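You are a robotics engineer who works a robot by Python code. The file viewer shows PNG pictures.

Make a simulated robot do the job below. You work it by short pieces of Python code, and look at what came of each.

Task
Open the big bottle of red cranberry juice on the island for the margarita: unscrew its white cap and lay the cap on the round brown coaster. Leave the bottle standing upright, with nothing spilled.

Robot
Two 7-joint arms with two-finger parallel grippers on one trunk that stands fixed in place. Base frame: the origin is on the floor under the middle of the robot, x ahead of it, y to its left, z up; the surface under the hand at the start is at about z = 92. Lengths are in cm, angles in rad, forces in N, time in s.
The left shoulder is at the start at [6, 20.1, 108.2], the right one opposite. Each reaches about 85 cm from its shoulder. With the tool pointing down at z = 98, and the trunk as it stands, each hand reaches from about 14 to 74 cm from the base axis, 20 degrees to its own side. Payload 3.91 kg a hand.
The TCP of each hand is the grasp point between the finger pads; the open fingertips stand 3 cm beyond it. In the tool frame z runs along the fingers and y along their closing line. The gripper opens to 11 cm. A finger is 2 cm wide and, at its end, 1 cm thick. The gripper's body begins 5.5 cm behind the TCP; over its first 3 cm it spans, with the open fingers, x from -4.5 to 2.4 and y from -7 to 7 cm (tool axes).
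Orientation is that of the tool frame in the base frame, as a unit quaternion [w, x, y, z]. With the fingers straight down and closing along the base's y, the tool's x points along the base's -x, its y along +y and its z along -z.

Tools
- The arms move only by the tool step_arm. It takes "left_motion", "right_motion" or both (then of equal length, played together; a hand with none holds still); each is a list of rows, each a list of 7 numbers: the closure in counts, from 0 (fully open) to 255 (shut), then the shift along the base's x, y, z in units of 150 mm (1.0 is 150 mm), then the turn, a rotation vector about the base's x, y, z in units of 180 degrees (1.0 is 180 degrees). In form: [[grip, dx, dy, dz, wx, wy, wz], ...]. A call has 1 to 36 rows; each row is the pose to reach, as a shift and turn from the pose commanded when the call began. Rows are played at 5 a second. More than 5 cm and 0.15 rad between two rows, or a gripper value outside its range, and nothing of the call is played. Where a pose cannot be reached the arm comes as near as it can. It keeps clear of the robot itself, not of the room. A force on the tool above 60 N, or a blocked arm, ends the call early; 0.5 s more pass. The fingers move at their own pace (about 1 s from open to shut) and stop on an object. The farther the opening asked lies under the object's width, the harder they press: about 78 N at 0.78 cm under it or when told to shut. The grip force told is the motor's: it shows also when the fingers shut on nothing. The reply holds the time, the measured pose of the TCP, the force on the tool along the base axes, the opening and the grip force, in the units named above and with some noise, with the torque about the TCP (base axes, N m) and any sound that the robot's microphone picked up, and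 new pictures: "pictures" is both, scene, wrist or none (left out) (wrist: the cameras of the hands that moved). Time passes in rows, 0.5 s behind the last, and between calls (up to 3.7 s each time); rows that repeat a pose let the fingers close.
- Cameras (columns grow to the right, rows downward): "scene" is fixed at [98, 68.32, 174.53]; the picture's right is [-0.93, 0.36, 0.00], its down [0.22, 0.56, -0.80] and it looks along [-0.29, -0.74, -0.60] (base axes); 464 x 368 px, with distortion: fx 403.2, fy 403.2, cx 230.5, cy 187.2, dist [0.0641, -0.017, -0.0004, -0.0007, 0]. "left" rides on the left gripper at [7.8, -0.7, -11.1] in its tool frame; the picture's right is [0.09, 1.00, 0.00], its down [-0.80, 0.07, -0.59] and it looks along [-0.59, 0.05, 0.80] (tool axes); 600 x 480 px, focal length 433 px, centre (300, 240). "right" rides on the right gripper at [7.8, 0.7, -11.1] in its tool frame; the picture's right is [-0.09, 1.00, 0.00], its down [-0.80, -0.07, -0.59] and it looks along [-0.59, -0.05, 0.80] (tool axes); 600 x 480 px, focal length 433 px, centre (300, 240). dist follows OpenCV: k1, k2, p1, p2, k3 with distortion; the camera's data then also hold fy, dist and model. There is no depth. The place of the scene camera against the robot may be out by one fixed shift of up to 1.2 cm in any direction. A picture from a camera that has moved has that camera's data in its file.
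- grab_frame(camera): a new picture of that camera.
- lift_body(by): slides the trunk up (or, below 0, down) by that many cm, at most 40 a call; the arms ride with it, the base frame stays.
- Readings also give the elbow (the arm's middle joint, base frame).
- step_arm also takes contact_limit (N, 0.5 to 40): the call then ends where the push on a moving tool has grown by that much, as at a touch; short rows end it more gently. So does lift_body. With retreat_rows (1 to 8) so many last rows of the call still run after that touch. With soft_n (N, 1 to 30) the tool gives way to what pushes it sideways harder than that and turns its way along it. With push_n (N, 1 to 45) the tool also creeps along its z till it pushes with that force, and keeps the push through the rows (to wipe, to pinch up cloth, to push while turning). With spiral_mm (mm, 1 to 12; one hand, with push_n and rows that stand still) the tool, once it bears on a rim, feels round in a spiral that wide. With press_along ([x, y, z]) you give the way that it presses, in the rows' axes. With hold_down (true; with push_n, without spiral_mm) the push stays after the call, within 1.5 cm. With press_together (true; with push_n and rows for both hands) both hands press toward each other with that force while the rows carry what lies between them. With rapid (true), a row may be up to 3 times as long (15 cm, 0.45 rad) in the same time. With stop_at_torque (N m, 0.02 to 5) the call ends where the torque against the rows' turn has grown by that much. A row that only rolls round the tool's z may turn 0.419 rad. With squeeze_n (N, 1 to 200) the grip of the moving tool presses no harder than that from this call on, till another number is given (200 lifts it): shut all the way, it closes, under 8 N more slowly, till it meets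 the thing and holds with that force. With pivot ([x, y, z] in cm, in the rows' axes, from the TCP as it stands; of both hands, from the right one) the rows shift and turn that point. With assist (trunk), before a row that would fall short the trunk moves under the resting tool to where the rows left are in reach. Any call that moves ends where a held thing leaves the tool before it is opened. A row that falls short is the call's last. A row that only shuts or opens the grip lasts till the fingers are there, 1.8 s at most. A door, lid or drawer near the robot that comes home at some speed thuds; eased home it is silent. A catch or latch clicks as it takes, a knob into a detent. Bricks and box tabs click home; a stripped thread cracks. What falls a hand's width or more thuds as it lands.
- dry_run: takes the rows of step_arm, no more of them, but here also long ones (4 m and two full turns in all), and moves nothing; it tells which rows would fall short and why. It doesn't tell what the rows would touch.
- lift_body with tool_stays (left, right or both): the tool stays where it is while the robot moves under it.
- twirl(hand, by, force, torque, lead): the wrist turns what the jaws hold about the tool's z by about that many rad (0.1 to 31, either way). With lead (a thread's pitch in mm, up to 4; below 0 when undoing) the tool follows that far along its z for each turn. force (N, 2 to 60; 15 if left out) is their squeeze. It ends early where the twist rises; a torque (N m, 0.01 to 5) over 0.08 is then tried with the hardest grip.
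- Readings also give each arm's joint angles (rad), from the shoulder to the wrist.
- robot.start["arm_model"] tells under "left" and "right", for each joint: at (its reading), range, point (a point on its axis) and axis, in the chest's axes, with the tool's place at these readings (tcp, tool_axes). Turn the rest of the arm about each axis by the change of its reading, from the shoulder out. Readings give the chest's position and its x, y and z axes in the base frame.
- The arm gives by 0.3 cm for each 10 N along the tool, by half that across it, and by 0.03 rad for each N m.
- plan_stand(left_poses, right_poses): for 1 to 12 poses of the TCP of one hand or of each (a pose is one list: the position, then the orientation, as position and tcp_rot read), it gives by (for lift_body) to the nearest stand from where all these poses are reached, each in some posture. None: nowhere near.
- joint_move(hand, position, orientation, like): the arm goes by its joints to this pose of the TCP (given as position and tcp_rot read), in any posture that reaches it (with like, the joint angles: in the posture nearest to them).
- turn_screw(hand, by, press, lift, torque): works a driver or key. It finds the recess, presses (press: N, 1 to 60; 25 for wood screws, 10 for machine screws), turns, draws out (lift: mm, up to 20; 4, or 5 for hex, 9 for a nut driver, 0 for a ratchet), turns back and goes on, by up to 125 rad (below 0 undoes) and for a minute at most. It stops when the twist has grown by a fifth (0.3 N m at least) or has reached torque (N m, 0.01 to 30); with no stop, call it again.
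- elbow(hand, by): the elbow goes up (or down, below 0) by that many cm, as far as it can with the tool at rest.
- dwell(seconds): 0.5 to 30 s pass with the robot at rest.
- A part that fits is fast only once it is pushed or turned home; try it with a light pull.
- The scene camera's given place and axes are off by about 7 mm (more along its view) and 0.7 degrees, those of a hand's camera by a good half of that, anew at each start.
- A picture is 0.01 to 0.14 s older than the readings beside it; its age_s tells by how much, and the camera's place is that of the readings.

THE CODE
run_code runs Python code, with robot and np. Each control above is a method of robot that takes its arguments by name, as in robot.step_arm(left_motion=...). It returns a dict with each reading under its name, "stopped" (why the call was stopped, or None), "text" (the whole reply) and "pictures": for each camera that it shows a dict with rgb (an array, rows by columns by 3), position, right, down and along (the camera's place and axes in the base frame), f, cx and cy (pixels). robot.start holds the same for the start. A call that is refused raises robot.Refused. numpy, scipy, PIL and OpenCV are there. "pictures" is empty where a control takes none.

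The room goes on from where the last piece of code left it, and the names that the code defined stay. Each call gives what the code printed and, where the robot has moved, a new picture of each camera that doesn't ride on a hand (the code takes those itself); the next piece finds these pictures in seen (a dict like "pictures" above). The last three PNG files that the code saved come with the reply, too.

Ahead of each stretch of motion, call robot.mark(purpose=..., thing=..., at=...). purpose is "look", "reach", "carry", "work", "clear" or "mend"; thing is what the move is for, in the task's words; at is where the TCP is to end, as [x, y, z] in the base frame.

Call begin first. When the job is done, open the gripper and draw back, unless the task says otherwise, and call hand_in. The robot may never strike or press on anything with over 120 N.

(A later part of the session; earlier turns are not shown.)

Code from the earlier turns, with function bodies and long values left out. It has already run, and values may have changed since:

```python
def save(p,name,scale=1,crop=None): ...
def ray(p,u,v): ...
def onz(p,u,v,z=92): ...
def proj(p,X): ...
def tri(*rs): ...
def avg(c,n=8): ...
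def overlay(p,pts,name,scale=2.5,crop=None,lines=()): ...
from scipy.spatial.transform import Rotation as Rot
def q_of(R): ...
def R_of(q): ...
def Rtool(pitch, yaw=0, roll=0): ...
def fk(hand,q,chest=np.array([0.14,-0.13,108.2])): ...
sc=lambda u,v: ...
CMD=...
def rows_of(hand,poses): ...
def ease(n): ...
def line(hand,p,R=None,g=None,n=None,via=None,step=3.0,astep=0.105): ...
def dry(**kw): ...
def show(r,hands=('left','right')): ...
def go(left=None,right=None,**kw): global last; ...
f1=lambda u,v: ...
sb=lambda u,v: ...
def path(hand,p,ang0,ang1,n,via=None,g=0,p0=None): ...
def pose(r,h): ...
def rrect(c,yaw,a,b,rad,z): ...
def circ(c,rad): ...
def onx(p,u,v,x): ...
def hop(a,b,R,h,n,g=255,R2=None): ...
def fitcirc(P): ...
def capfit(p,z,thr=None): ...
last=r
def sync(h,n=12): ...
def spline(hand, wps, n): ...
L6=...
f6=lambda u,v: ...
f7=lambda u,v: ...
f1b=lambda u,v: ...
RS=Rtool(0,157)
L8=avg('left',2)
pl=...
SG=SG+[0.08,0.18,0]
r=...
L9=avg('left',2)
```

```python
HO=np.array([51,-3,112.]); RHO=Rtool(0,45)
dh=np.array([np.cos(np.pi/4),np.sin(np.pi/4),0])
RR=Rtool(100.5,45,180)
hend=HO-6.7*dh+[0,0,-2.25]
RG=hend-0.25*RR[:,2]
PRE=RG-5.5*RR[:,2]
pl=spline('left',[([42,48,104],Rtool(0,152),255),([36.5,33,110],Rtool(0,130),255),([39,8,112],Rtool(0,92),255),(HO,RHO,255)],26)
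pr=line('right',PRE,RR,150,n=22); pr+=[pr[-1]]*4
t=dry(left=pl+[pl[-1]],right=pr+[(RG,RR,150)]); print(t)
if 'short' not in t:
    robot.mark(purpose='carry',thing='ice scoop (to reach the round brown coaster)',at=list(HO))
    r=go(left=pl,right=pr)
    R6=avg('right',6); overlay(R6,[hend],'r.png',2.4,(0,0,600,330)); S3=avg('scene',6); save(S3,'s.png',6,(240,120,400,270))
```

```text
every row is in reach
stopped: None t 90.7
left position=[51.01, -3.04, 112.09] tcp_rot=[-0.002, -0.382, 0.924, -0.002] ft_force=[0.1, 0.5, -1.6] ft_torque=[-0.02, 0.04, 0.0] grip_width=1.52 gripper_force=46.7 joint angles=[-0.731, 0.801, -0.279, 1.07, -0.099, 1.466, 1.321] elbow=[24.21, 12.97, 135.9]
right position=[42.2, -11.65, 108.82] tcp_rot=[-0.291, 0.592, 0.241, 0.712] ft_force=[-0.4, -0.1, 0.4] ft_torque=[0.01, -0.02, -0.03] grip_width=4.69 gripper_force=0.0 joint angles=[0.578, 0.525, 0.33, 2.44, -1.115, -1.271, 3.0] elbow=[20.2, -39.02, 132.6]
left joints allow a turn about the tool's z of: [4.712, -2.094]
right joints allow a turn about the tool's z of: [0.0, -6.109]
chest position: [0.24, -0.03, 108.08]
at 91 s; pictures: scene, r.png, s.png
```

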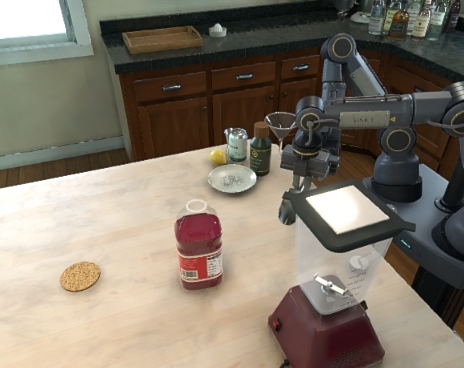

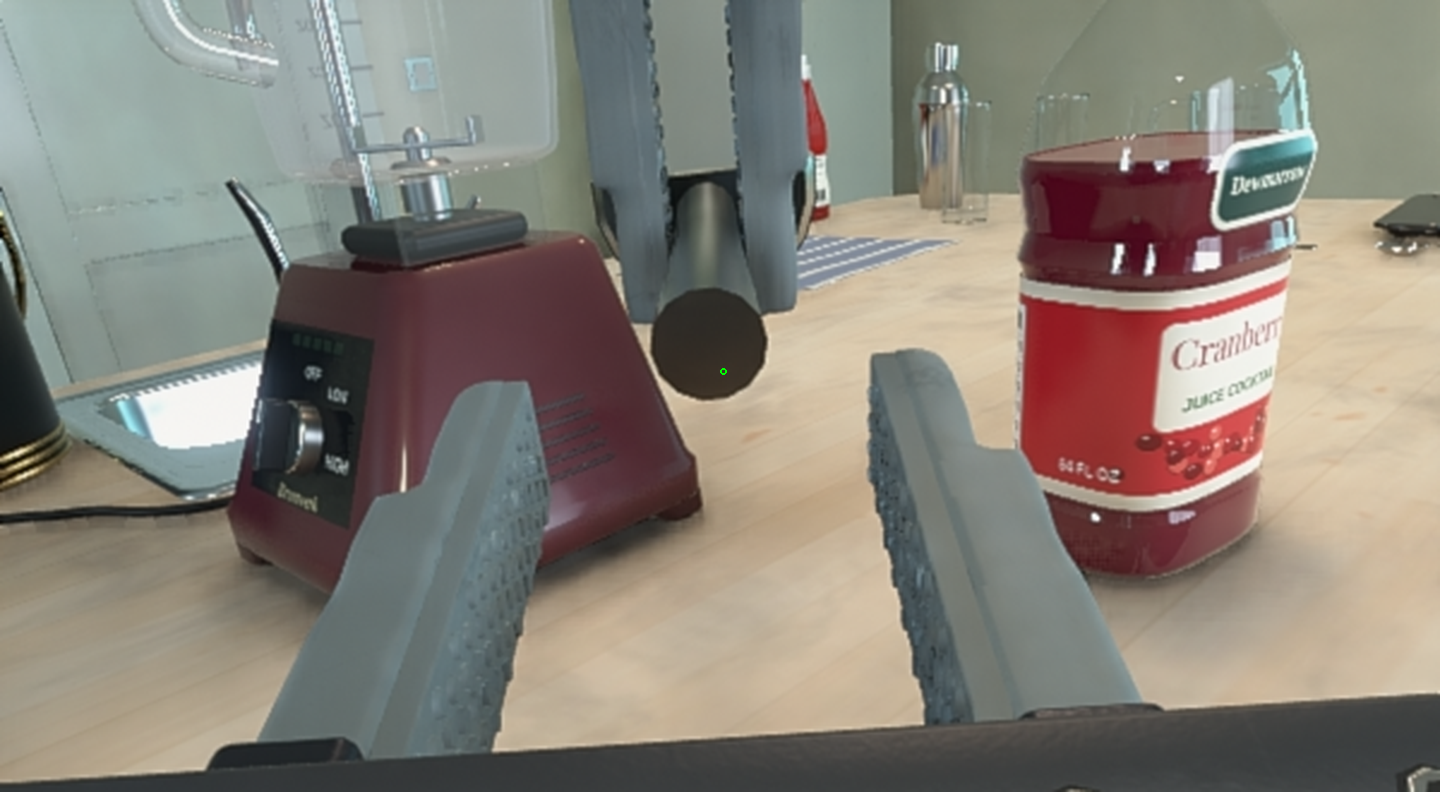

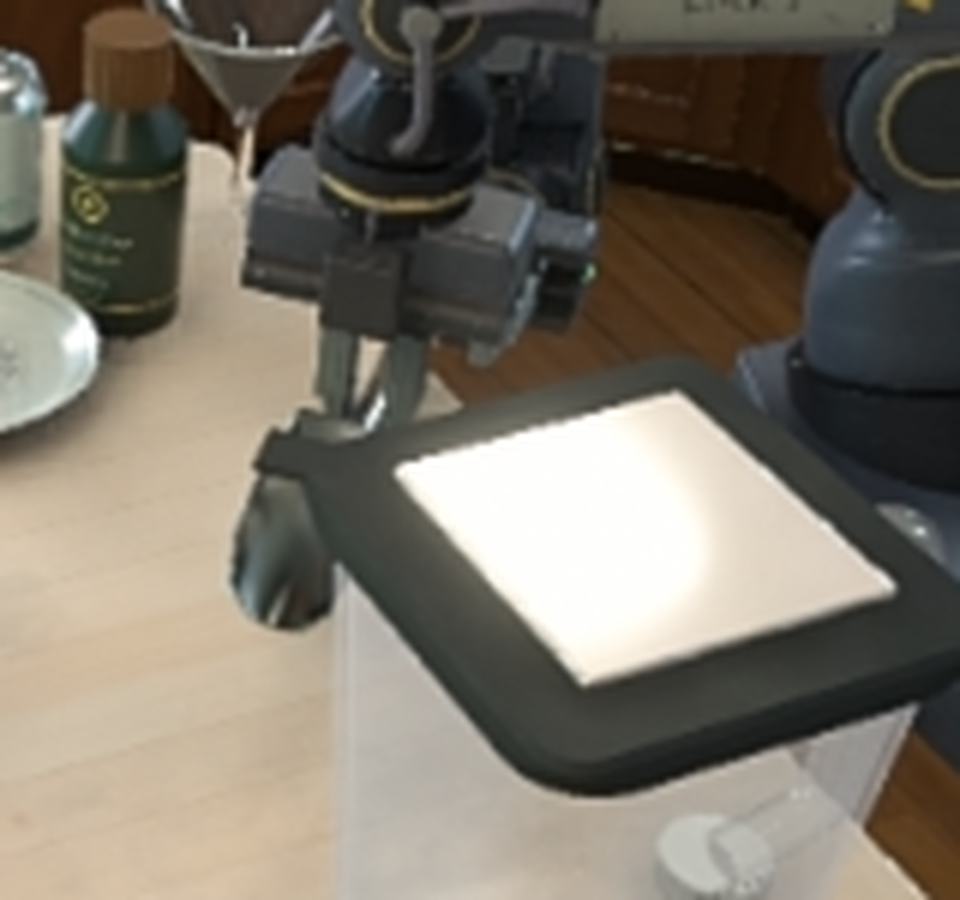

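```python
RG=RG+[0,0,0.15]+0.15*dh
robot.mark(purpose='reach',thing='ice scoop (to reach the round brown coaster)',at=list(RG))
pr=line('right',RG,RR,175,n=5)
r=go(right=pr,contact_limit=6)
R7=avg('right',3); save(R7,'r0.png',4,(200,60,400,300))
if not r['stopped']:
    r=go(right=[(RG,RR,255)],squeeze_n=200); show(r,['left'])
    R7=avg('right',3); save(R7,'r.png',4,(200,60,400,300)); L10=avg('left',3); save(L10,'l.png',2,(0,0,600,330))
```

```text
stopped: None t 93.4
right position=[46.14, -7.77, 110.01] tcp_rot=[-0.293, 0.589, 0.245, 0.712] ft_force=[0.5, 0.8, -0.3] ft_torque=[0.02, 0.0, -0.02] grip_width=3.48 gripper_force=0.0 joint angles=[0.442, 0.585, 0.405, 2.327, -0.949, -1.173, 2.974] elbow=[22.78, -37.37, 131.97]
right joints allow a turn about the tool's z of: [2.793, -6.283]
chest position: [0.25, -0.03, 108.08]
stopped: None t 94.4
right position=[46.12, -7.79, 109.97] tcp_rot=[-0.293, 0.59, 0.244, 0.712] ft_force=[1.0, -0.9, -0.2] ft_torque=[0.0, -0.02, -0.05] grip_width=1.56 gripper_force=77.5 joint angles=[0.443, 0.586, 0.405, 2.328, -0.946, -1.173, 2.972] elbow=[22.78, -37.37, 131.97]
right joints allow a turn about the tool's z of: [2.793, -6.283]
chest position: [0.25, -0.03, 108.08]
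stopped: None t 94.4
left position=[50.97, -3.03, 112.09] tcp_rot=[-0.002, -0.382, 0.924, -0.001] ft_force=[-0.3, -0.2, -0.4] ft_torque=[-0.03, 0.07, -0.05] grip_width=1.52 gripper_force=47.1 joint angles=[-0.731, 0.799, -0.278, 1.072, -0.101, 1.466, 1.321] elbow=[24.21, 13.09, 136.12]
right joints allow a turn about the tool's z of: [2.793, -6.283]
chest position: [0.25, -0.03, 108.08]
at 94 s; pictures: scene, r0.png, r.png, l.png
```

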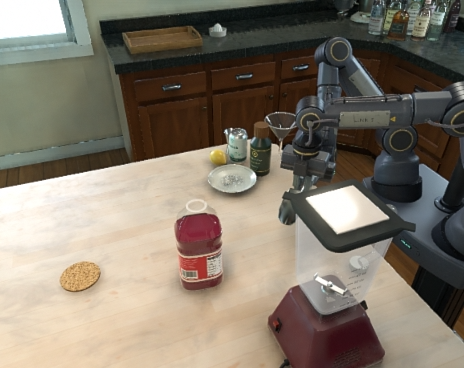

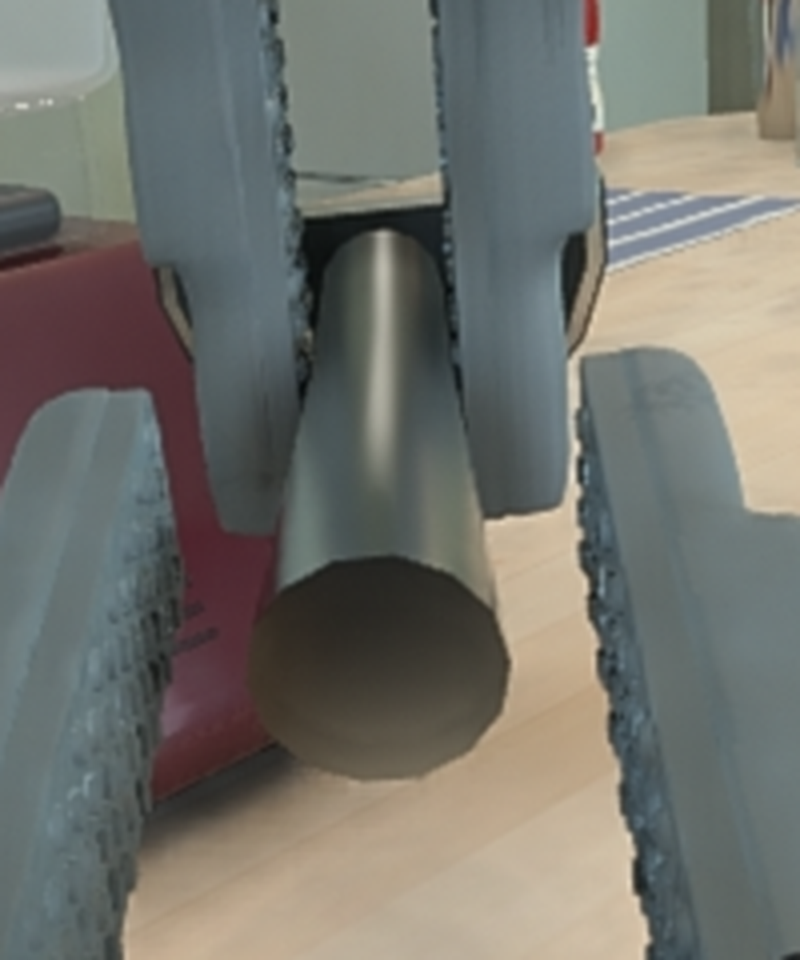

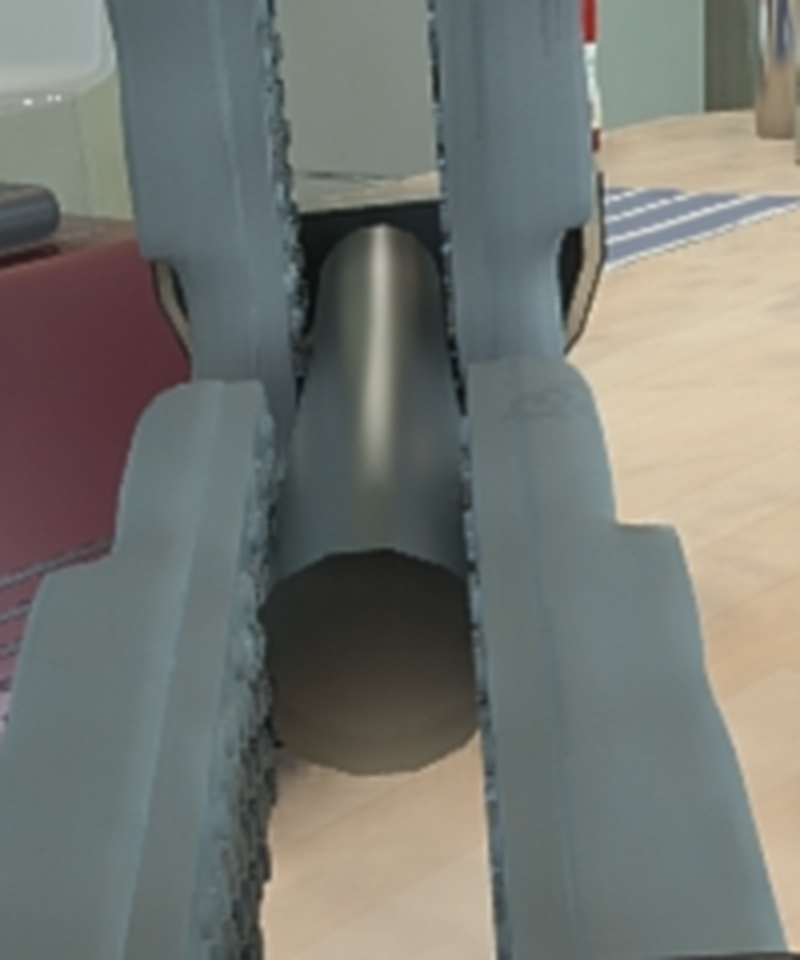

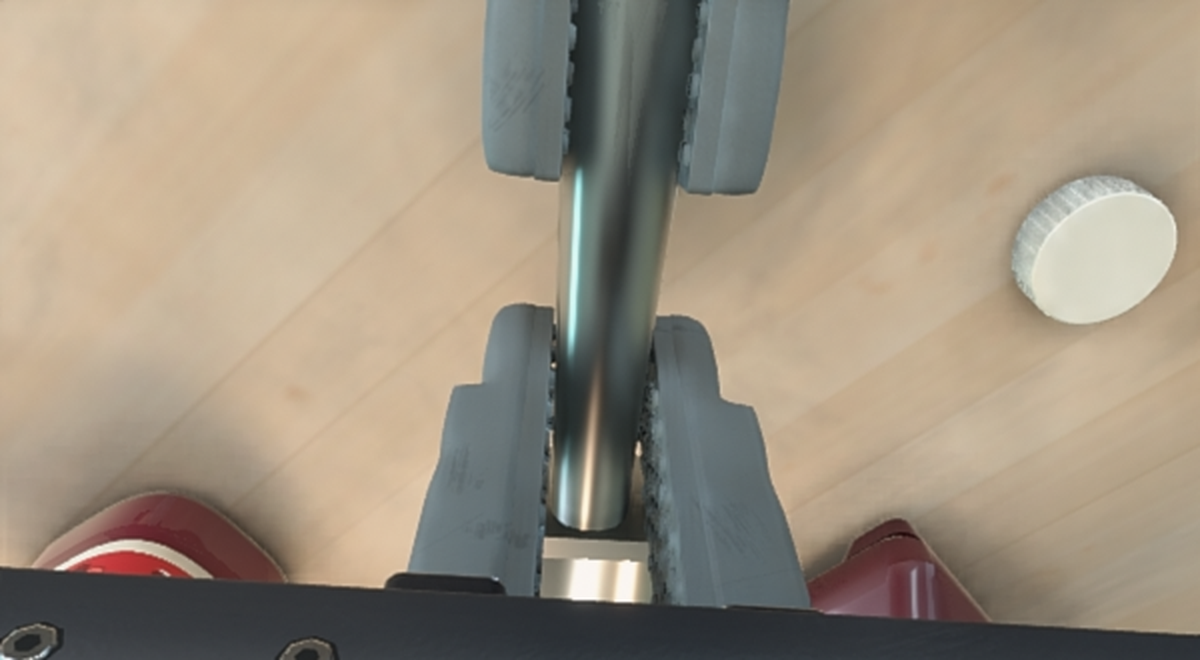

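```python
robot.mark(purpose='clear',thing='ice scoop',at=[52,-1,119])
pl=[(HO,RHO,60)]+line('left',[52,-1,119],g=60,via=[51,-3,118],n=5)
t=dry(left=pl); print(t)
if 'short' not in t:
    r=go(left=pl); show(r,['right'])
    R8=avg('right',6); save(R8,'r.png',6,(210,60,380,200)); L11=avg('left',6); save(L11,'l.png',2.4,(0,0,600,330)); S4=avg('scene',6); save(S4,'s.png',12,(265,170,335,235))
```

```text
every row is in reach
stopped: None t 97.2
left position=[52.0, -1.09, 118.99] tcp_rot=[-0.001, -0.383, 0.924, -0.003] ft_force=[-0.5, 0.1, -0.3] ft_torque=[0.0, -0.02, 0.0] grip_width=8.45 gripper_force=0.1 joint angles=[-0.705, 0.794, -0.281, 0.843, -0.103, 1.688, 1.269] elbow=[24.48, 13.31, 135.7]
left joints allow a turn about the tool's z of: [4.538, -1.92]
chest position: [0.25, -0.02, 108.08]
stopped: None t 97.2
right position=[46.09, -7.75, 109.97] tcp_rot=[-0.293, 0.591, 0.244, 0.711] ft_force=[-0.1, -0.9, -0.4] ft_torque=[-0.06, 0.07, -0.02] grip_width=1.56 gripper_force=77.7 joint angles=[0.442, 0.583, 0.407, 2.33, -0.942, -1.169, 2.974] elbow=[22.74, -37.32, 132.03]
left joints allow a turn about the tool's z of: [4.538, -1.92]
chest position: [0.25, -0.02, 108.08]
at 97 s; pictures: scene, r.png, l.png, s.png
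```

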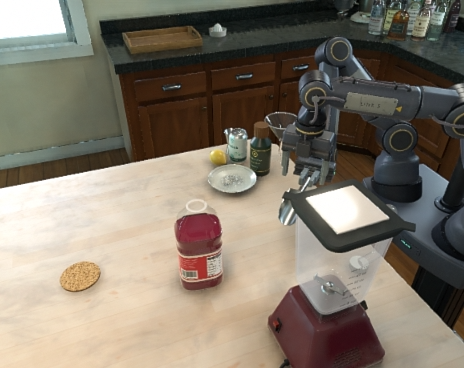

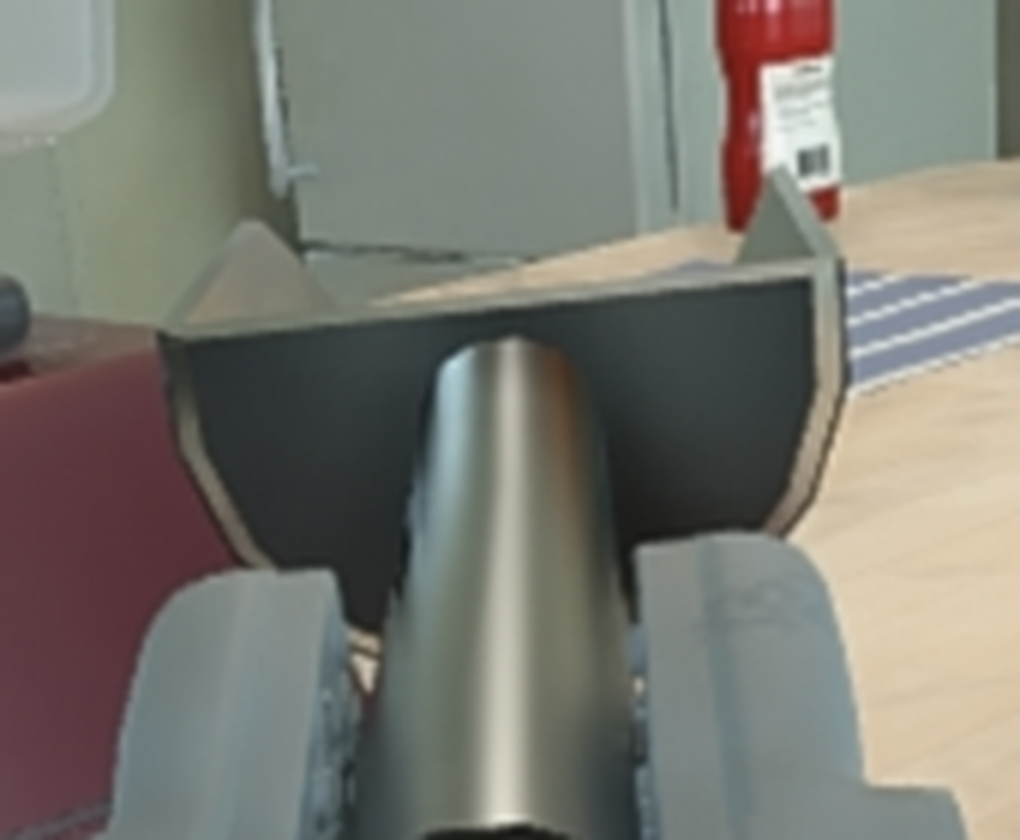

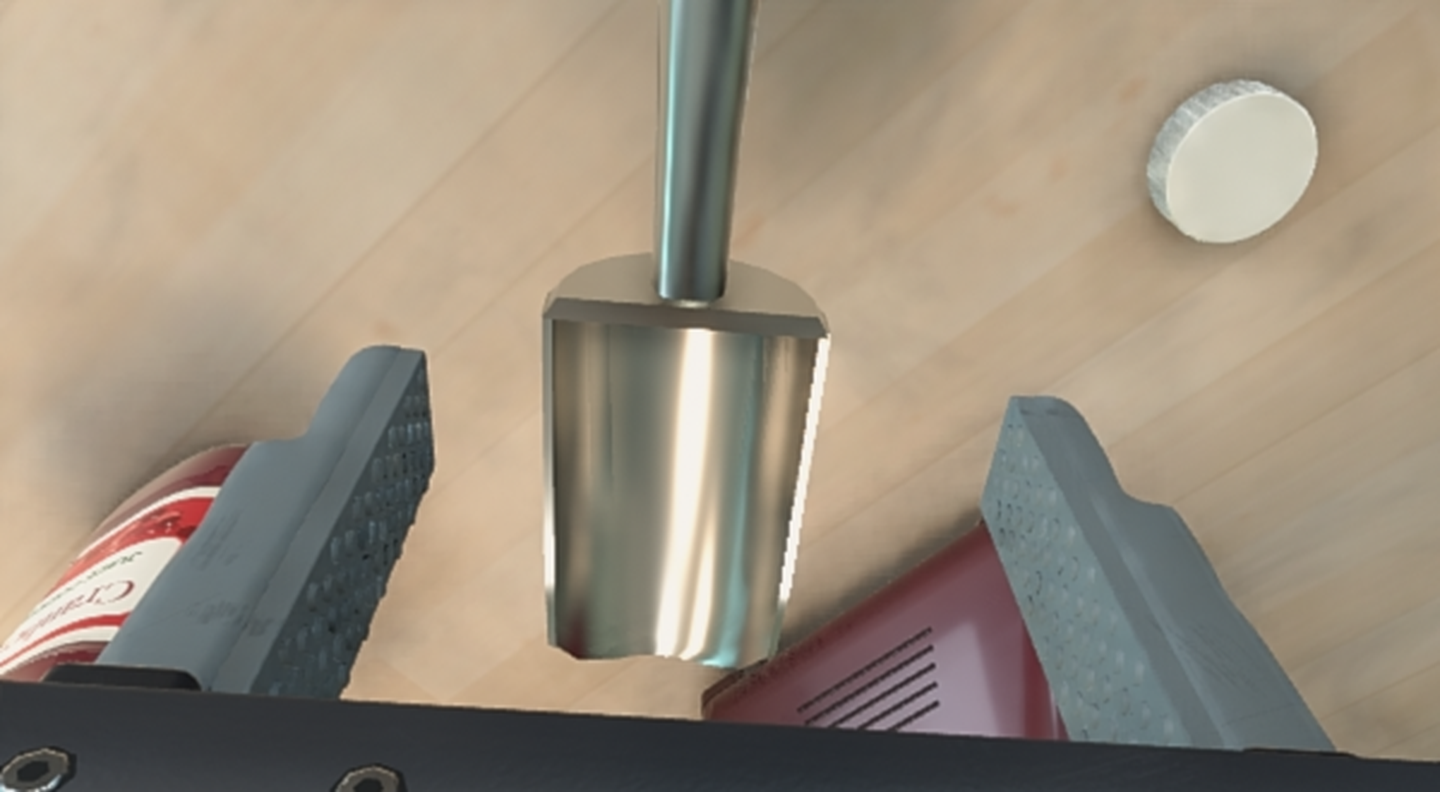

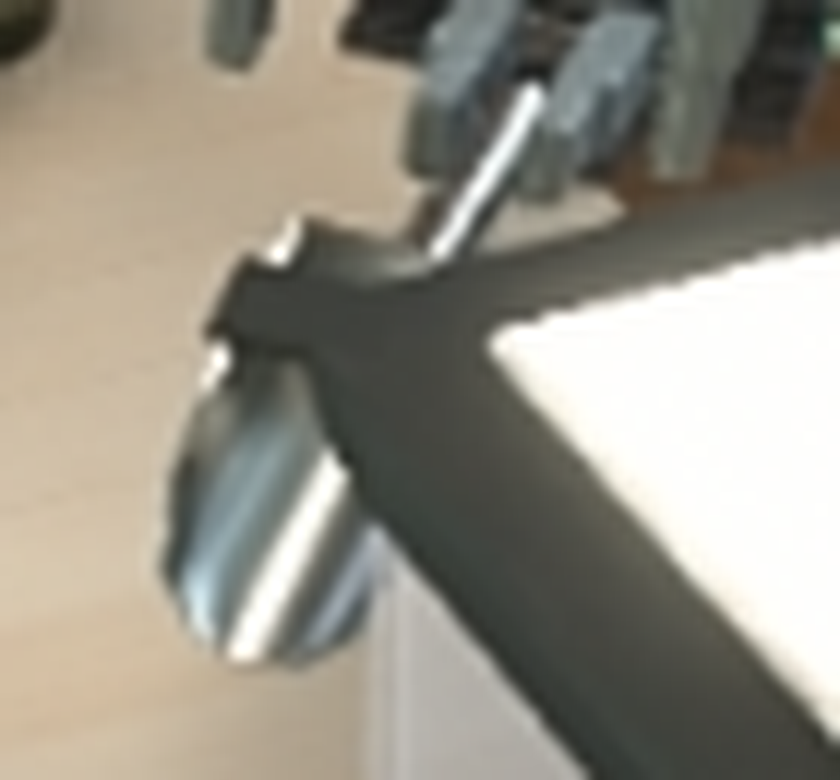

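```python
from scipy.optimize import least_squares
def cor(p,h):
    q=dict(p); dx,dy={'right':(-6.3,-6.5),'left':(-1.2,-2.0)}[h]; q['cx']=p['cx']+dx; q['cy']=p['cy']+dy; return q
f8=lambda u,v:(210+u/6-.5,60+v/6-.5)
a=tri(ray(cor(R8,'right'),*f8(165,328)),ray(cor(L11,'left'),*f6(830,336))); b=tri(ray(cor(R8,'right'),*f8(838,256)),ray(cor(L11,'left'),*f6(543,317)))
print(a,b,np.linalg.norm(a[0]-b[0]))
mid=(a[0]+b[0])/2; print('back mid in tool',RR.T@(mid-RG))
print('tip tri',tri(ray(cor(L11,'left'),*f6(662,656)),ray(S4,265+262/12-.5,170+665/12-.5)))
dS=dh*np.cos(np.radians(3.5))+np.array([0,0,np.sin(np.radians(3.5))]); uS=np.cross(dS,np.cross([0,0,1],dS)); uS/=np.linalg.norm(uS)
o,d=ray(cor(L11,'left'),*f6(662,656)); tip=o+d*((mid-2.55*uS-o)@uS)/(d@uS); print('tip',tip,RR.T@(tip-RG),(tip-mid)@dS)
def ik(hand,p,R,q0,fix):
    idx=[i for i in range(7) if i not in fix]
    def full(x):
        q=np.zeros(7); q[idx]=x
        for i,v in fix.items(): q[i]=v
        return q
    def res(x):
        t,T,_=fk(hand,full(x)); return np.r_[t-p,30*Rot.from_matrix(T@R.T).as_rotvec()]
    s=least_squares(res,np.array(q0)[idx]); q=full(s.x); return q,s.cost,fk(hand,q)[2]
q0=last['right_joint angles']
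for psi,T in [(80,[39,20,106]),(90,[37,20,106])]:
    Rq=Rtool(102,psi,180); p=np.array(T)-Rq@(RR.T@(tip-RG))
    for q7 in (3.0,2.8,2.6):
        q,c,pts=ik('right',p,Rq,q0,{6:q7}); print(psi,q,round(c,3),'elbow',pts[3],'wrist',pts[5])
    print(dry(right=[(p,Rq,255)]))
print(fitcirc([onz(cor(L11,'left'),*f6(*uv),94.1) for uv in [(1168,185),(1215,242),(1290,208),(1318,150),(1270,95),(1200,122)]]))
```

```text
(array([ 50.47,   0.29, 112.02]), [np.float64(0.007594319734866078), np.float64(0.00759431973485777)]) (array([ 54.28,  -3.44, 112.11]), [np.float64(0.04722019900066615), np.float64(0.047220199000667575)]) 5.33214848350779
back mid in tool [ 0.57 -0.03  9.03]
tip tri (array([ 59.62,   5.98, 109.18]), [np.float64(0.2362782520480242), np.float64(0.23627825204800987)])
tip [ 59.26   5.29 110.1 ] [-3.13 -0.02 18.23] 9.584188986544095
80 [ 0.72  1.09  0.81  2.31 -1.57 -0.74  3.  ] 0.8 elbow [ 28.5  -44.21 116.21] wrist [ 31.21 -17.26 100.73]
80 [ 1.05  1.73  1.34  2.34 -1.57  0.1   2.8 ] 2.538 elbow [ 22.63 -45.64  93.32] wrist [ 30.53 -16.76 102.07]
80 [ 1.1   2.37  1.72  2.3  -1.57  0.84  2.6 ] 0.355 elbow [ 16.79 -31.81  78.34] wrist [ 31.89 -17.78 101.76]
every row is in reach
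90 [ 0.37  0.97  0.42  2.26 -1.57 -1.13  3.  ] 16.307 elbow [ 31.92 -36.41 122.73] wrist [ 31.96 -16.5   98.72]
90 [ 0.8   2.45  2.11  2.25 -1.57  1.17  2.8 ] 15.284 elbow [ 20.98 -25.89  78.45] wrist [ 33.91 -18.17 105.77]
90 [ 0.51  2.69  2.55  2.17 -1.57  1.49  2.6 ] 2.702 elbow [ 18.85 -16.62  77.18] wrist [ 36.08 -18.83 103.1 ]
every row is in reach
(array([39.88, 11.64]), np.float64(2.3869659511340005))
at 97 s; pictures: scene
```

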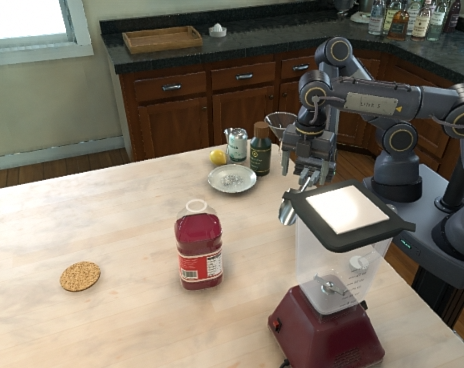

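```python
TIP=np.array([-3.15,0,18.3])
ql0=last['left_joint angles']
for psi,T in [(45,[52,0,110]),(40,[54,-2,110]),(35,[55,-3,110]),(35,[56,-1,110]),(30,[56,-5,110]),(40,[54,-2,113])]:
    Rq=Rtool(107,psi,180); p=np.array(T)-Rq@TIP
    q,c,pts=ik('right',p,Rq,q0,{6:2.98}); print(psi,T,q,round(c,3),'elbow',pts[3],'wrist',pts[5])
    Rl_=Rtool(-25,psi,0); pl_=np.array(T)+[0,0,2.4]-3.3*Rl_[:,2]
    for q3 in (0.2,-0.3,-0.8):
        q,c,pts=ik('left',pl_,Rl_,ql0,{2:q3}); print('    L',q,round(c,3),'elbow',pts[3],'wrist',pts[5])
    print('   ',dry(right=[(p,Rq,255)],left=[(pl_,Rl_,255)]))
```

```text
45 [52, 0, 110] [ 0.17  0.65 -0.27  2.48 -1.2  -1.75  2.98] 0.0 elbow [ 26.19 -32.79 132.28] wrist [ 25.11 -26.89 101.66]
    L [-0.3   0.88  0.2   0.76 -0.05  1.8   1.29] 0.0 elbow [ 30.9   20.13 131.09] wrist [ 59.1    7.12 133.97]
    L [-0.49  0.89 -0.3   0.76  0.29  1.82  1.13] 0.0 elbow [ 29.18  15.8  132.47] wrist [ 59.1    7.12 133.97]
    L [-0.65  0.97 -0.8   0.76  0.64  1.89  0.97] 0.0 elbow [ 28.19  10.8  132.01] wrist [ 59.1    7.12 133.97]
    every row is in reach
40 [54, -2, 110] [ 0.09  0.67 -0.35  2.49 -1.09 -1.82  2.98] 0.0 elbow [ 27.   -31.01 132.45] wrist [ 24.87 -26.44 101.66]
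    L [-0.35  1.05  0.2   0.46 -0.08  1.96  1.22] 0.0 elbow [ 33.55  16.23 127.45] wrist [ 61.7    4.47 133.97]
    L [-0.47  1.06 -0.3   0.46  0.32  1.97  1.1 ] 0.0 elbow [ 32.3   13.28 128.37] wrist [ 61.7    4.47 133.97]
    L [-0.56  1.11 -0.8   0.46  0.73  2.03  1.  ] 0.0 elbow [ 31.6    9.99 127.89] wrist [ 61.7    4.47 133.97]
    every row is in reach
35 [55, -3, 110] [-0.08  0.74 -0.46  2.54 -0.92 -1.94  2.98] 0.0 elbow [ 28.59 -27.2  132.41] wrist [ 23.85 -24.81 101.66]
    L [-0.41  1.29  0.2   0.   -0.12  2.21  1.12] 0.002 elbow [ 35.73  11.06 121.6 ] wrist [ 63.16   2.8  133.95]
    L [-0.41  1.29 -0.3   0.    0.38  2.21  1.12] 0.002 elbow [ 35.73  11.06 121.61] wrist [ 63.16   2.8  133.95]
    L [-0.41  1.29 -0.8   0.    0.88  2.21  1.12] 0.002 elbow [ 35.73  11.06 121.6 ] wrist [ 63.16   2.8  133.95]
    left hand would fall short: row 1 (row 1: joint 6 at its end (1 is at the shoulder); short by 0.8 cm and 0.07 rad; the last pose is in reach with the trunk moved by 5.0 cm; with assist the robot looks for a place from which the rows are in reach)
35 [56, -1, 110] [-0.14  0.76 -0.41  2.52 -0.82 -1.92  2.98] 0.0 elbow [ 28.95 -25.71 132.46] wrist [ 24.85 -22.81 101.66]
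    L [-0.38  1.28  0.2   0.   -0.14  2.22  1.08] 0.084 elbow [ 36.06  12.17 121.56] wrist [ 63.8    4.92 133.86]
    L [-0.38  1.28 -0.3   0.    0.36  2.22  1.08] 0.084 elbow [ 36.06  12.17 121.56] wrist [ 63.8    4.92 133.86]
    L [-0.38  1.28 -0.8   0.    0.86  2.22  1.08] 0.084 elbow [ 36.06  12.16 121.56] wrist [ 63.8    4.92 133.86]
    left hand would fall short: row 1 (row 1: joint 6 at its end (1 is at the shoulder); short by 1.2 cm and 0.087 rad; the last pose is in reach with the trunk moved by 5.0 cm; with assist the robot looks for a place from which the rows are in reach)
30 [56, -5, 110] [-0.13  0.77 -0.49  2.56 -0.8  -2.01  2.98] 0.0 elbow [ 29.2  -25.72 132.2 ] wrist [ 23.07 -24.01 101.66]
    L [-0.44  1.31  0.2   0.   -0.13  2.19  1.06] 1.761 elbow [ 35.52  10.05 121.35] wrist [ 62.76   0.85 133.45]
    L [-0.44  1.31 -0.3   0.    0.37  2.19  1.06] 1.761 elbow [ 35.52  10.05 121.35] wrist [ 62.76   0.85 133.45]
    L [-0.44  1.31 -0.8   0.    0.87  2.19  1.06] 1.761 elbow [ 35.52  10.05 121.35] wrist [ 62.76   0.85 133.45]
    left hand would fall short: row 1 (row 1: joint 6 at its end (1 is at the shoulder); short by 2.5 cm and 0.175 rad; no clear posture reaches the last pose from here; it does with the tool turned by [-0.401, -0.244, 0.227] rad about the base axes; with assist the robot looks for a place from which the rows are in reach)
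40 [54, -2, 113] [ 0.4   0.5   0.05  2.52 -1.1  -1.56  2.98] 0.0 elbow [ 20.88 -36.35 133.98] wrist [ 24.87 -26.44 104.66]
    L [-0.39  1.12  0.2   0.23 -0.08  2.12  1.23] 0.0 elbow [ 34.15  14.17 126.01] wrist [ 61.7    4.47 136.97]
    L [-0.45  1.12 -0.3   0.23  0.36  2.12  1.17] 0.0 elbow [ 33.47  12.62 126.49] wrist [ 61.7    4.47 136.97]
    L [-0.5   1.15 -0.8   0.23  0.81  2.16  1.11] 0.0 elbow [ 33.13  10.9  126.23] wrist [ 61.7    4.47 136.97]
    left hand would fall short: row 1 (row 1: joint 6 at its end (1 is at the shoulder); short by 0.5 cm and 0.052 rad; the last pose is in reach with the trunk moved by 5.0 cm; with assist the robot looks for a place from which the rows are in reach)
at 97 s; pictures: scene
```

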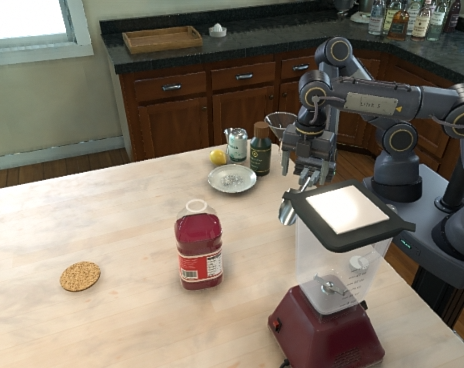

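```python
PSI=48; TL=np.array([49,-2,109.5]); RL_r=Rtool(107,PSI,180); PL_r=TL-RL_r@TIP
q,c,pts=ik('right',PL_r,RL_r,q0,{6:2.98}); print(q,round(c,3),'elbow',pts[3],'wrist',pts[5])
q,c,pts=ik('right',PL_r,RL_r,q0,{6:2.9}); print(q,round(c,3),'elbow',pts[3],'wrist',pts[5])
RP=Rtool(55,35,0); hh=np.array([np.cos(np.radians(35)),np.sin(np.radians(35)),0])
CT=np.array([39.98,11.9,93.85]); PP=CT+[0,0,-0.8]+0.15*hh-2.9*RP[:,2]
for q3 in (0.6,0.2,-0.3,-0.8):
    q,c,pts=ik('left',PP,RP,[-0.7,0.4,0,2.3,0,-0.5,1.3],{2:q3}); print('    L',q,round(c,3),'elbow',pts[3],'wrist',pts[5])
pl=spline('left',[([43,9,116],Rtool(14,43),80),(PP+[0,0,4],RP,80)],16)
RL_l=Rtool(-25,PSI,0)
rest=[(PP,RP,80),(PP+[0,0,5],RP,255),([44,9,116],Rtool(10,44),255),(TL+[3,4,11],RL_l,255),(TL+[1,1,5.5],RL_l,255)]
t=dry(left=pl+rest,right=[(RG,RR,255)]*18+[(PL_r,RL_r,255)]*3); print(t)
if 'short' not in t:
    robot.mark(purpose='reach',thing='white cap',at=list(PP))
    r=go(left=pl); L12=avg('left',4); overlay(cor(L12,'left'),[],'l.png',2,(0,0,600,330),[circ(CT,2.45)])
```

```text
[ 0.54  0.6  -0.05  2.48 -1.46 -1.62  2.98] 0.0 elbow [ 22.33 -39.13 131.05] wrist [ 23.56 -30.26 101.16]
[ 1.36  0.88  0.87  2.49 -1.57 -0.98  2.9 ] 0.174 elbow [ 11.49 -51.54 119.83] wrist [ 23.33 -29.7  100.95]
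    L [-0.21  0.96  0.6   2.31  1.36 -1.66 -0.39] 0.0 elbow [ 33.01  21.32 128.52] wrist [ 24.4    1.   106.47]
    L [-0.57  0.84  0.2   2.31  1.47 -1.33 -0.34] 0.0 elbow [ 27.08  15.06 134.18] wrist [ 24.4    1.   106.47]
    L [-1.03  0.85 -0.3   2.31  1.6  -0.96 -0.32] 0.0 elbow [ 19.11   7.13 136.59] wrist [ 24.4    1.   106.47]
    L [-1.47  1.08 -0.8   2.31  1.83 -0.5  -0.42] 0.0 elbow [  8.88  -2.45 133.31] wrist [ 24.4    1.   106.47]
every row is in reach
stopped: None t 100.7
left position=[38.12, 10.64, 98.54] tcp_rot=[0.439, -0.268, 0.846, 0.139] ft_force=[0.4, -0.1, 1.0] ft_torque=[0.0, 0.01, 0.0] grip_width=7.52 gripper_force=0.0 joint angles=[-1.246, 0.756, -0.51, 2.304, -1.379, 0.86, 2.615] elbow=[13.26, 8.01, 138.97]
left joints allow a turn about the tool's z of: [5.585, -0.349]
chest position: [0.19, -0.04, 108.1]
at 101 s; pictures: scene, l.png
```

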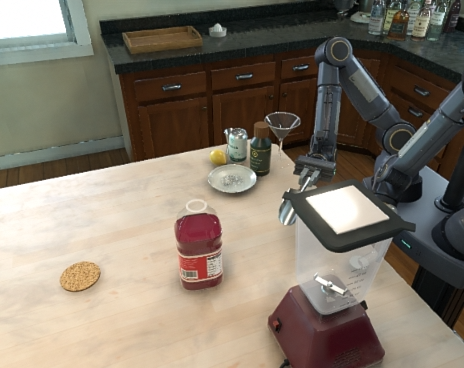

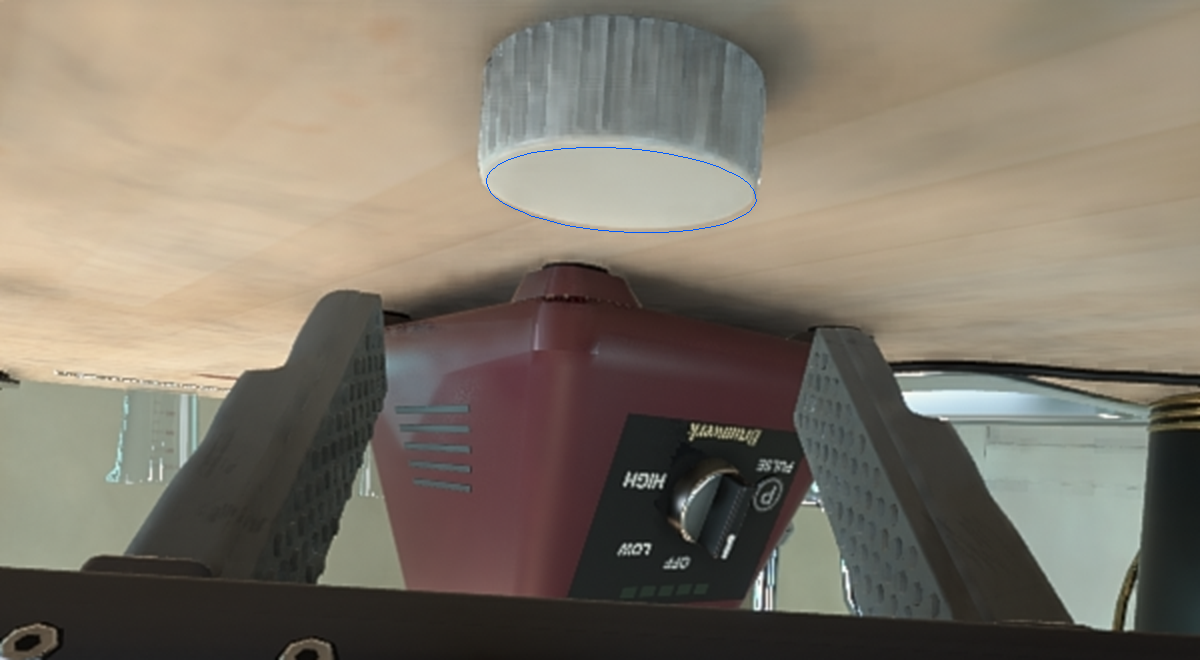

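```python
r=go(left=line('left',PP,g=105,n=5),contact_limit=6)
if not r['stopped']:
    r=go(left=[(PP,RP,255)],squeeze_n=25)
L13=avg('left',4); overlay(cor(L13,'left'),[],'l.png',4,(150,90,450,300),[circ(CT,2.45),circ(CT-[0,0,1.95],2.45)])
```

```text
stopped: None t 102.9
left position=[38.18, 10.47, 94.67] tcp_rot=[0.438, -0.268, 0.846, 0.14] ft_force=[0.3, -0.5, -0.3] ft_torque=[0.03, 0.0, 0.01] grip_width=6.42 gripper_force=0.0 joint angles=[-1.211, 0.909, -0.496, 2.306, -1.475, 0.798, 2.803] elbow=[15.29, 3.82, 136.28]
left joints allow a turn about the tool's z of: [5.76, -0.175]
chest position: [0.19, -0.04, 108.1]
stopped: None t 104.4
left position=[38.22, 10.62, 94.73] tcp_rot=[0.439, -0.268, 0.847, 0.138] ft_force=[0.0, 1.1, 1.9] ft_torque=[0.09, 0.01, 0.06] grip_width=4.89 gripper_force=21.5 joint angles=[-1.211, 0.906, -0.496, 2.307, -1.477, 0.798, 2.806] elbow=[15.4, 3.92, 136.26]
left joints allow a turn about the tool's z of: [5.76, -0.175]
chest position: [0.12, -0.16, 108.17]
at 104 s; pictures: scene, l.png
```

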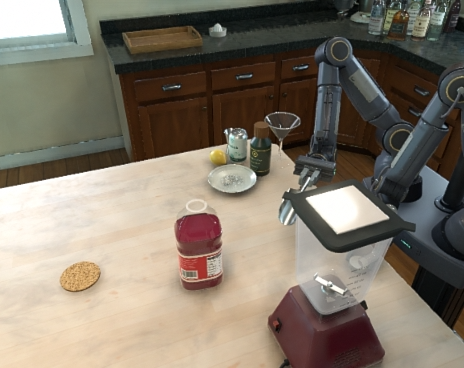

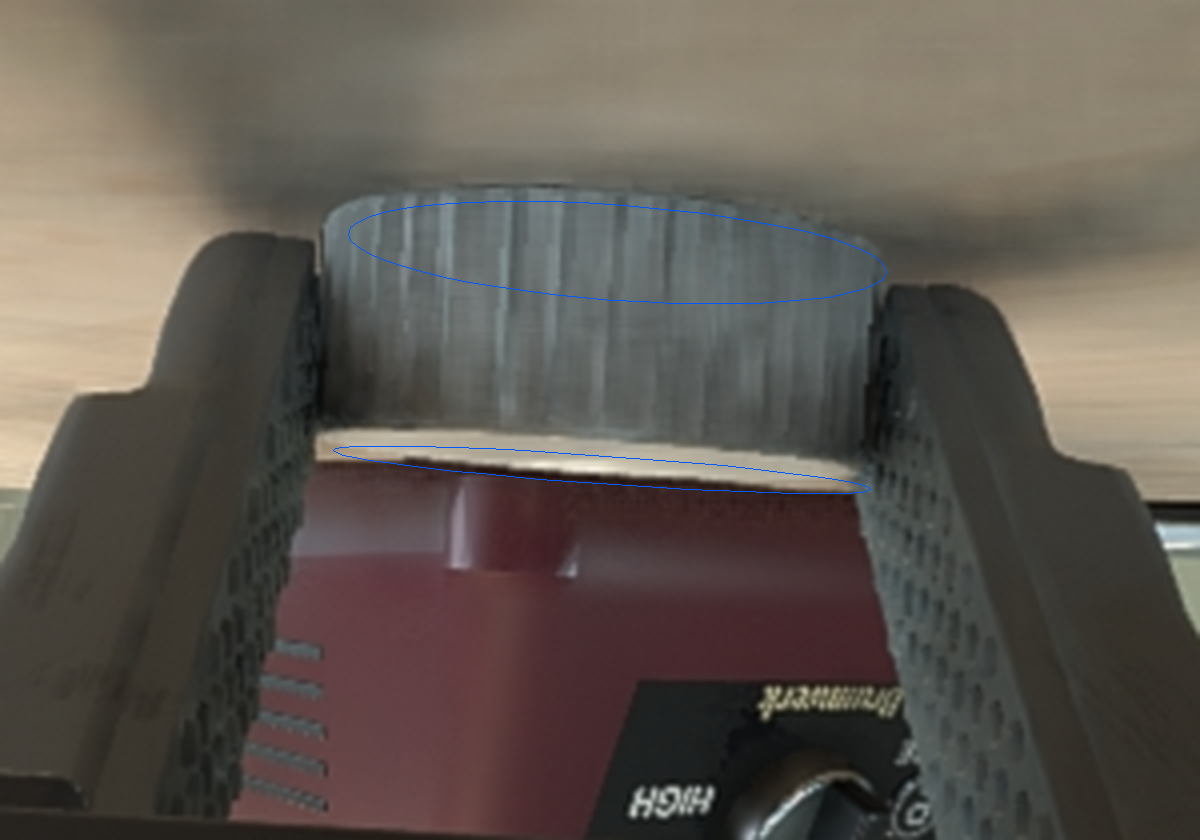

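```python
CC=RP.T@(CT+[0,0,-0.1]-PP); CC[1]=0; print(CC)
PSI=45; TL=np.array([50,-1.5,109.5]); RL_r=Rtool(107,PSI,180); PL_r=TL-RL_r@TIP; RL_l=Rtool(-25,PSI,0)
b_=np.radians(10); dL=dh*np.cos(b_)+np.array([0,0,np.sin(b_)]); uL=-dh*np.sin(b_)+np.array([0,0,np.cos(b_)]); lat=np.cross(uL,dL)
def capat(s,h,y=0): return TL-s*dL+h*uL+y*lat-RL_l@CC
print('cap axis',RL_l@RP.T@np.array([0,0,1.]),dL)
pl=spline('left',[(PP+[0.5,0.3,6],Rtool(52,35),255),([43,12,112],Rtool(18,42),255),([49,7,118],Rtool(-12,45),255),(capat(-3.2,3.6),RL_l,255)],22)
pr=line('right',PL_r,RL_r,n=14); pr+=[pr[-1]]*8
t=dry(left=pl+[(capat(0.3,2.45),RL_l,255)],right=pr+[pr[-1]]); print(t)
if 'short' not in t:
    robot.mark(purpose='carry',thing='white cap (into the ice scoop)',at=list(capat(0.3,2.45)))
    r=go(left=pl,right=pr)
    def ring(c,rad): return np.array([c+rad*(np.cos(t)*lat+np.sin(t)*uL) for t in np.linspace(0,2*np.pi,49)])
    def snap():
        global La,Ra,Sa
        La=avg('left',4); Ra=avg('right',4); Sa=avg('scene',6)
        Ls=[[TL-s*dL+2.55*uL+y*lat for s in (3,9.6)] for y in (-2.66,2.66)]
        overlay(cor(La,'left'),[TL],'l.png',4,(170,0,430,270),Ls); overlay(cor(Ra,'right'),[TL],'r.png',6,(210,20,380,180),Ls); save(Sa,'s.png',10,(270,140,350,220))
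    snap()
```

```text
[-0.49  0.    2.38]
cap axis [0.7  0.7  0.17] [0.7  0.7  0.17]
every row is in reach
stopped: None t 109.2
left position=[52.17, 0.54, 115.9] tcp_rot=[-0.203, -0.373, 0.901, -0.085] ft_force=[0.6, 0.0, 0.1] ft_torque=[0.0, -0.02, 0.04] grip_width=4.89 gripper_force=21.4 joint angles=[-0.48, 0.85, -0.227, 0.801, 0.244, 1.799, 1.161] elbow=[28.41, 16.97, 132.95]
right position=[36.85, -14.48, 107.15] tcp_rot=[-0.305, 0.552, 0.227, 0.742] ft_force=[0.2, 0.4, 0.8] ft_torque=[-0.06, 0.04, -0.02] grip_width=1.56 gripper_force=77.8 joint angles=[0.752, 0.632, 0.237, 2.529, -1.381, -1.473, 2.861] elbow=[20.52, -42.2, 129.26]
left joints allow a turn about the tool's z of: [4.538, -1.92]
right joints allow a turn about the tool's z of: [0.175, -5.934]
chest position: [0.23, -0.03, 108.19]
at 109 s; pictures: scene, l.png, r.png, s.png
```

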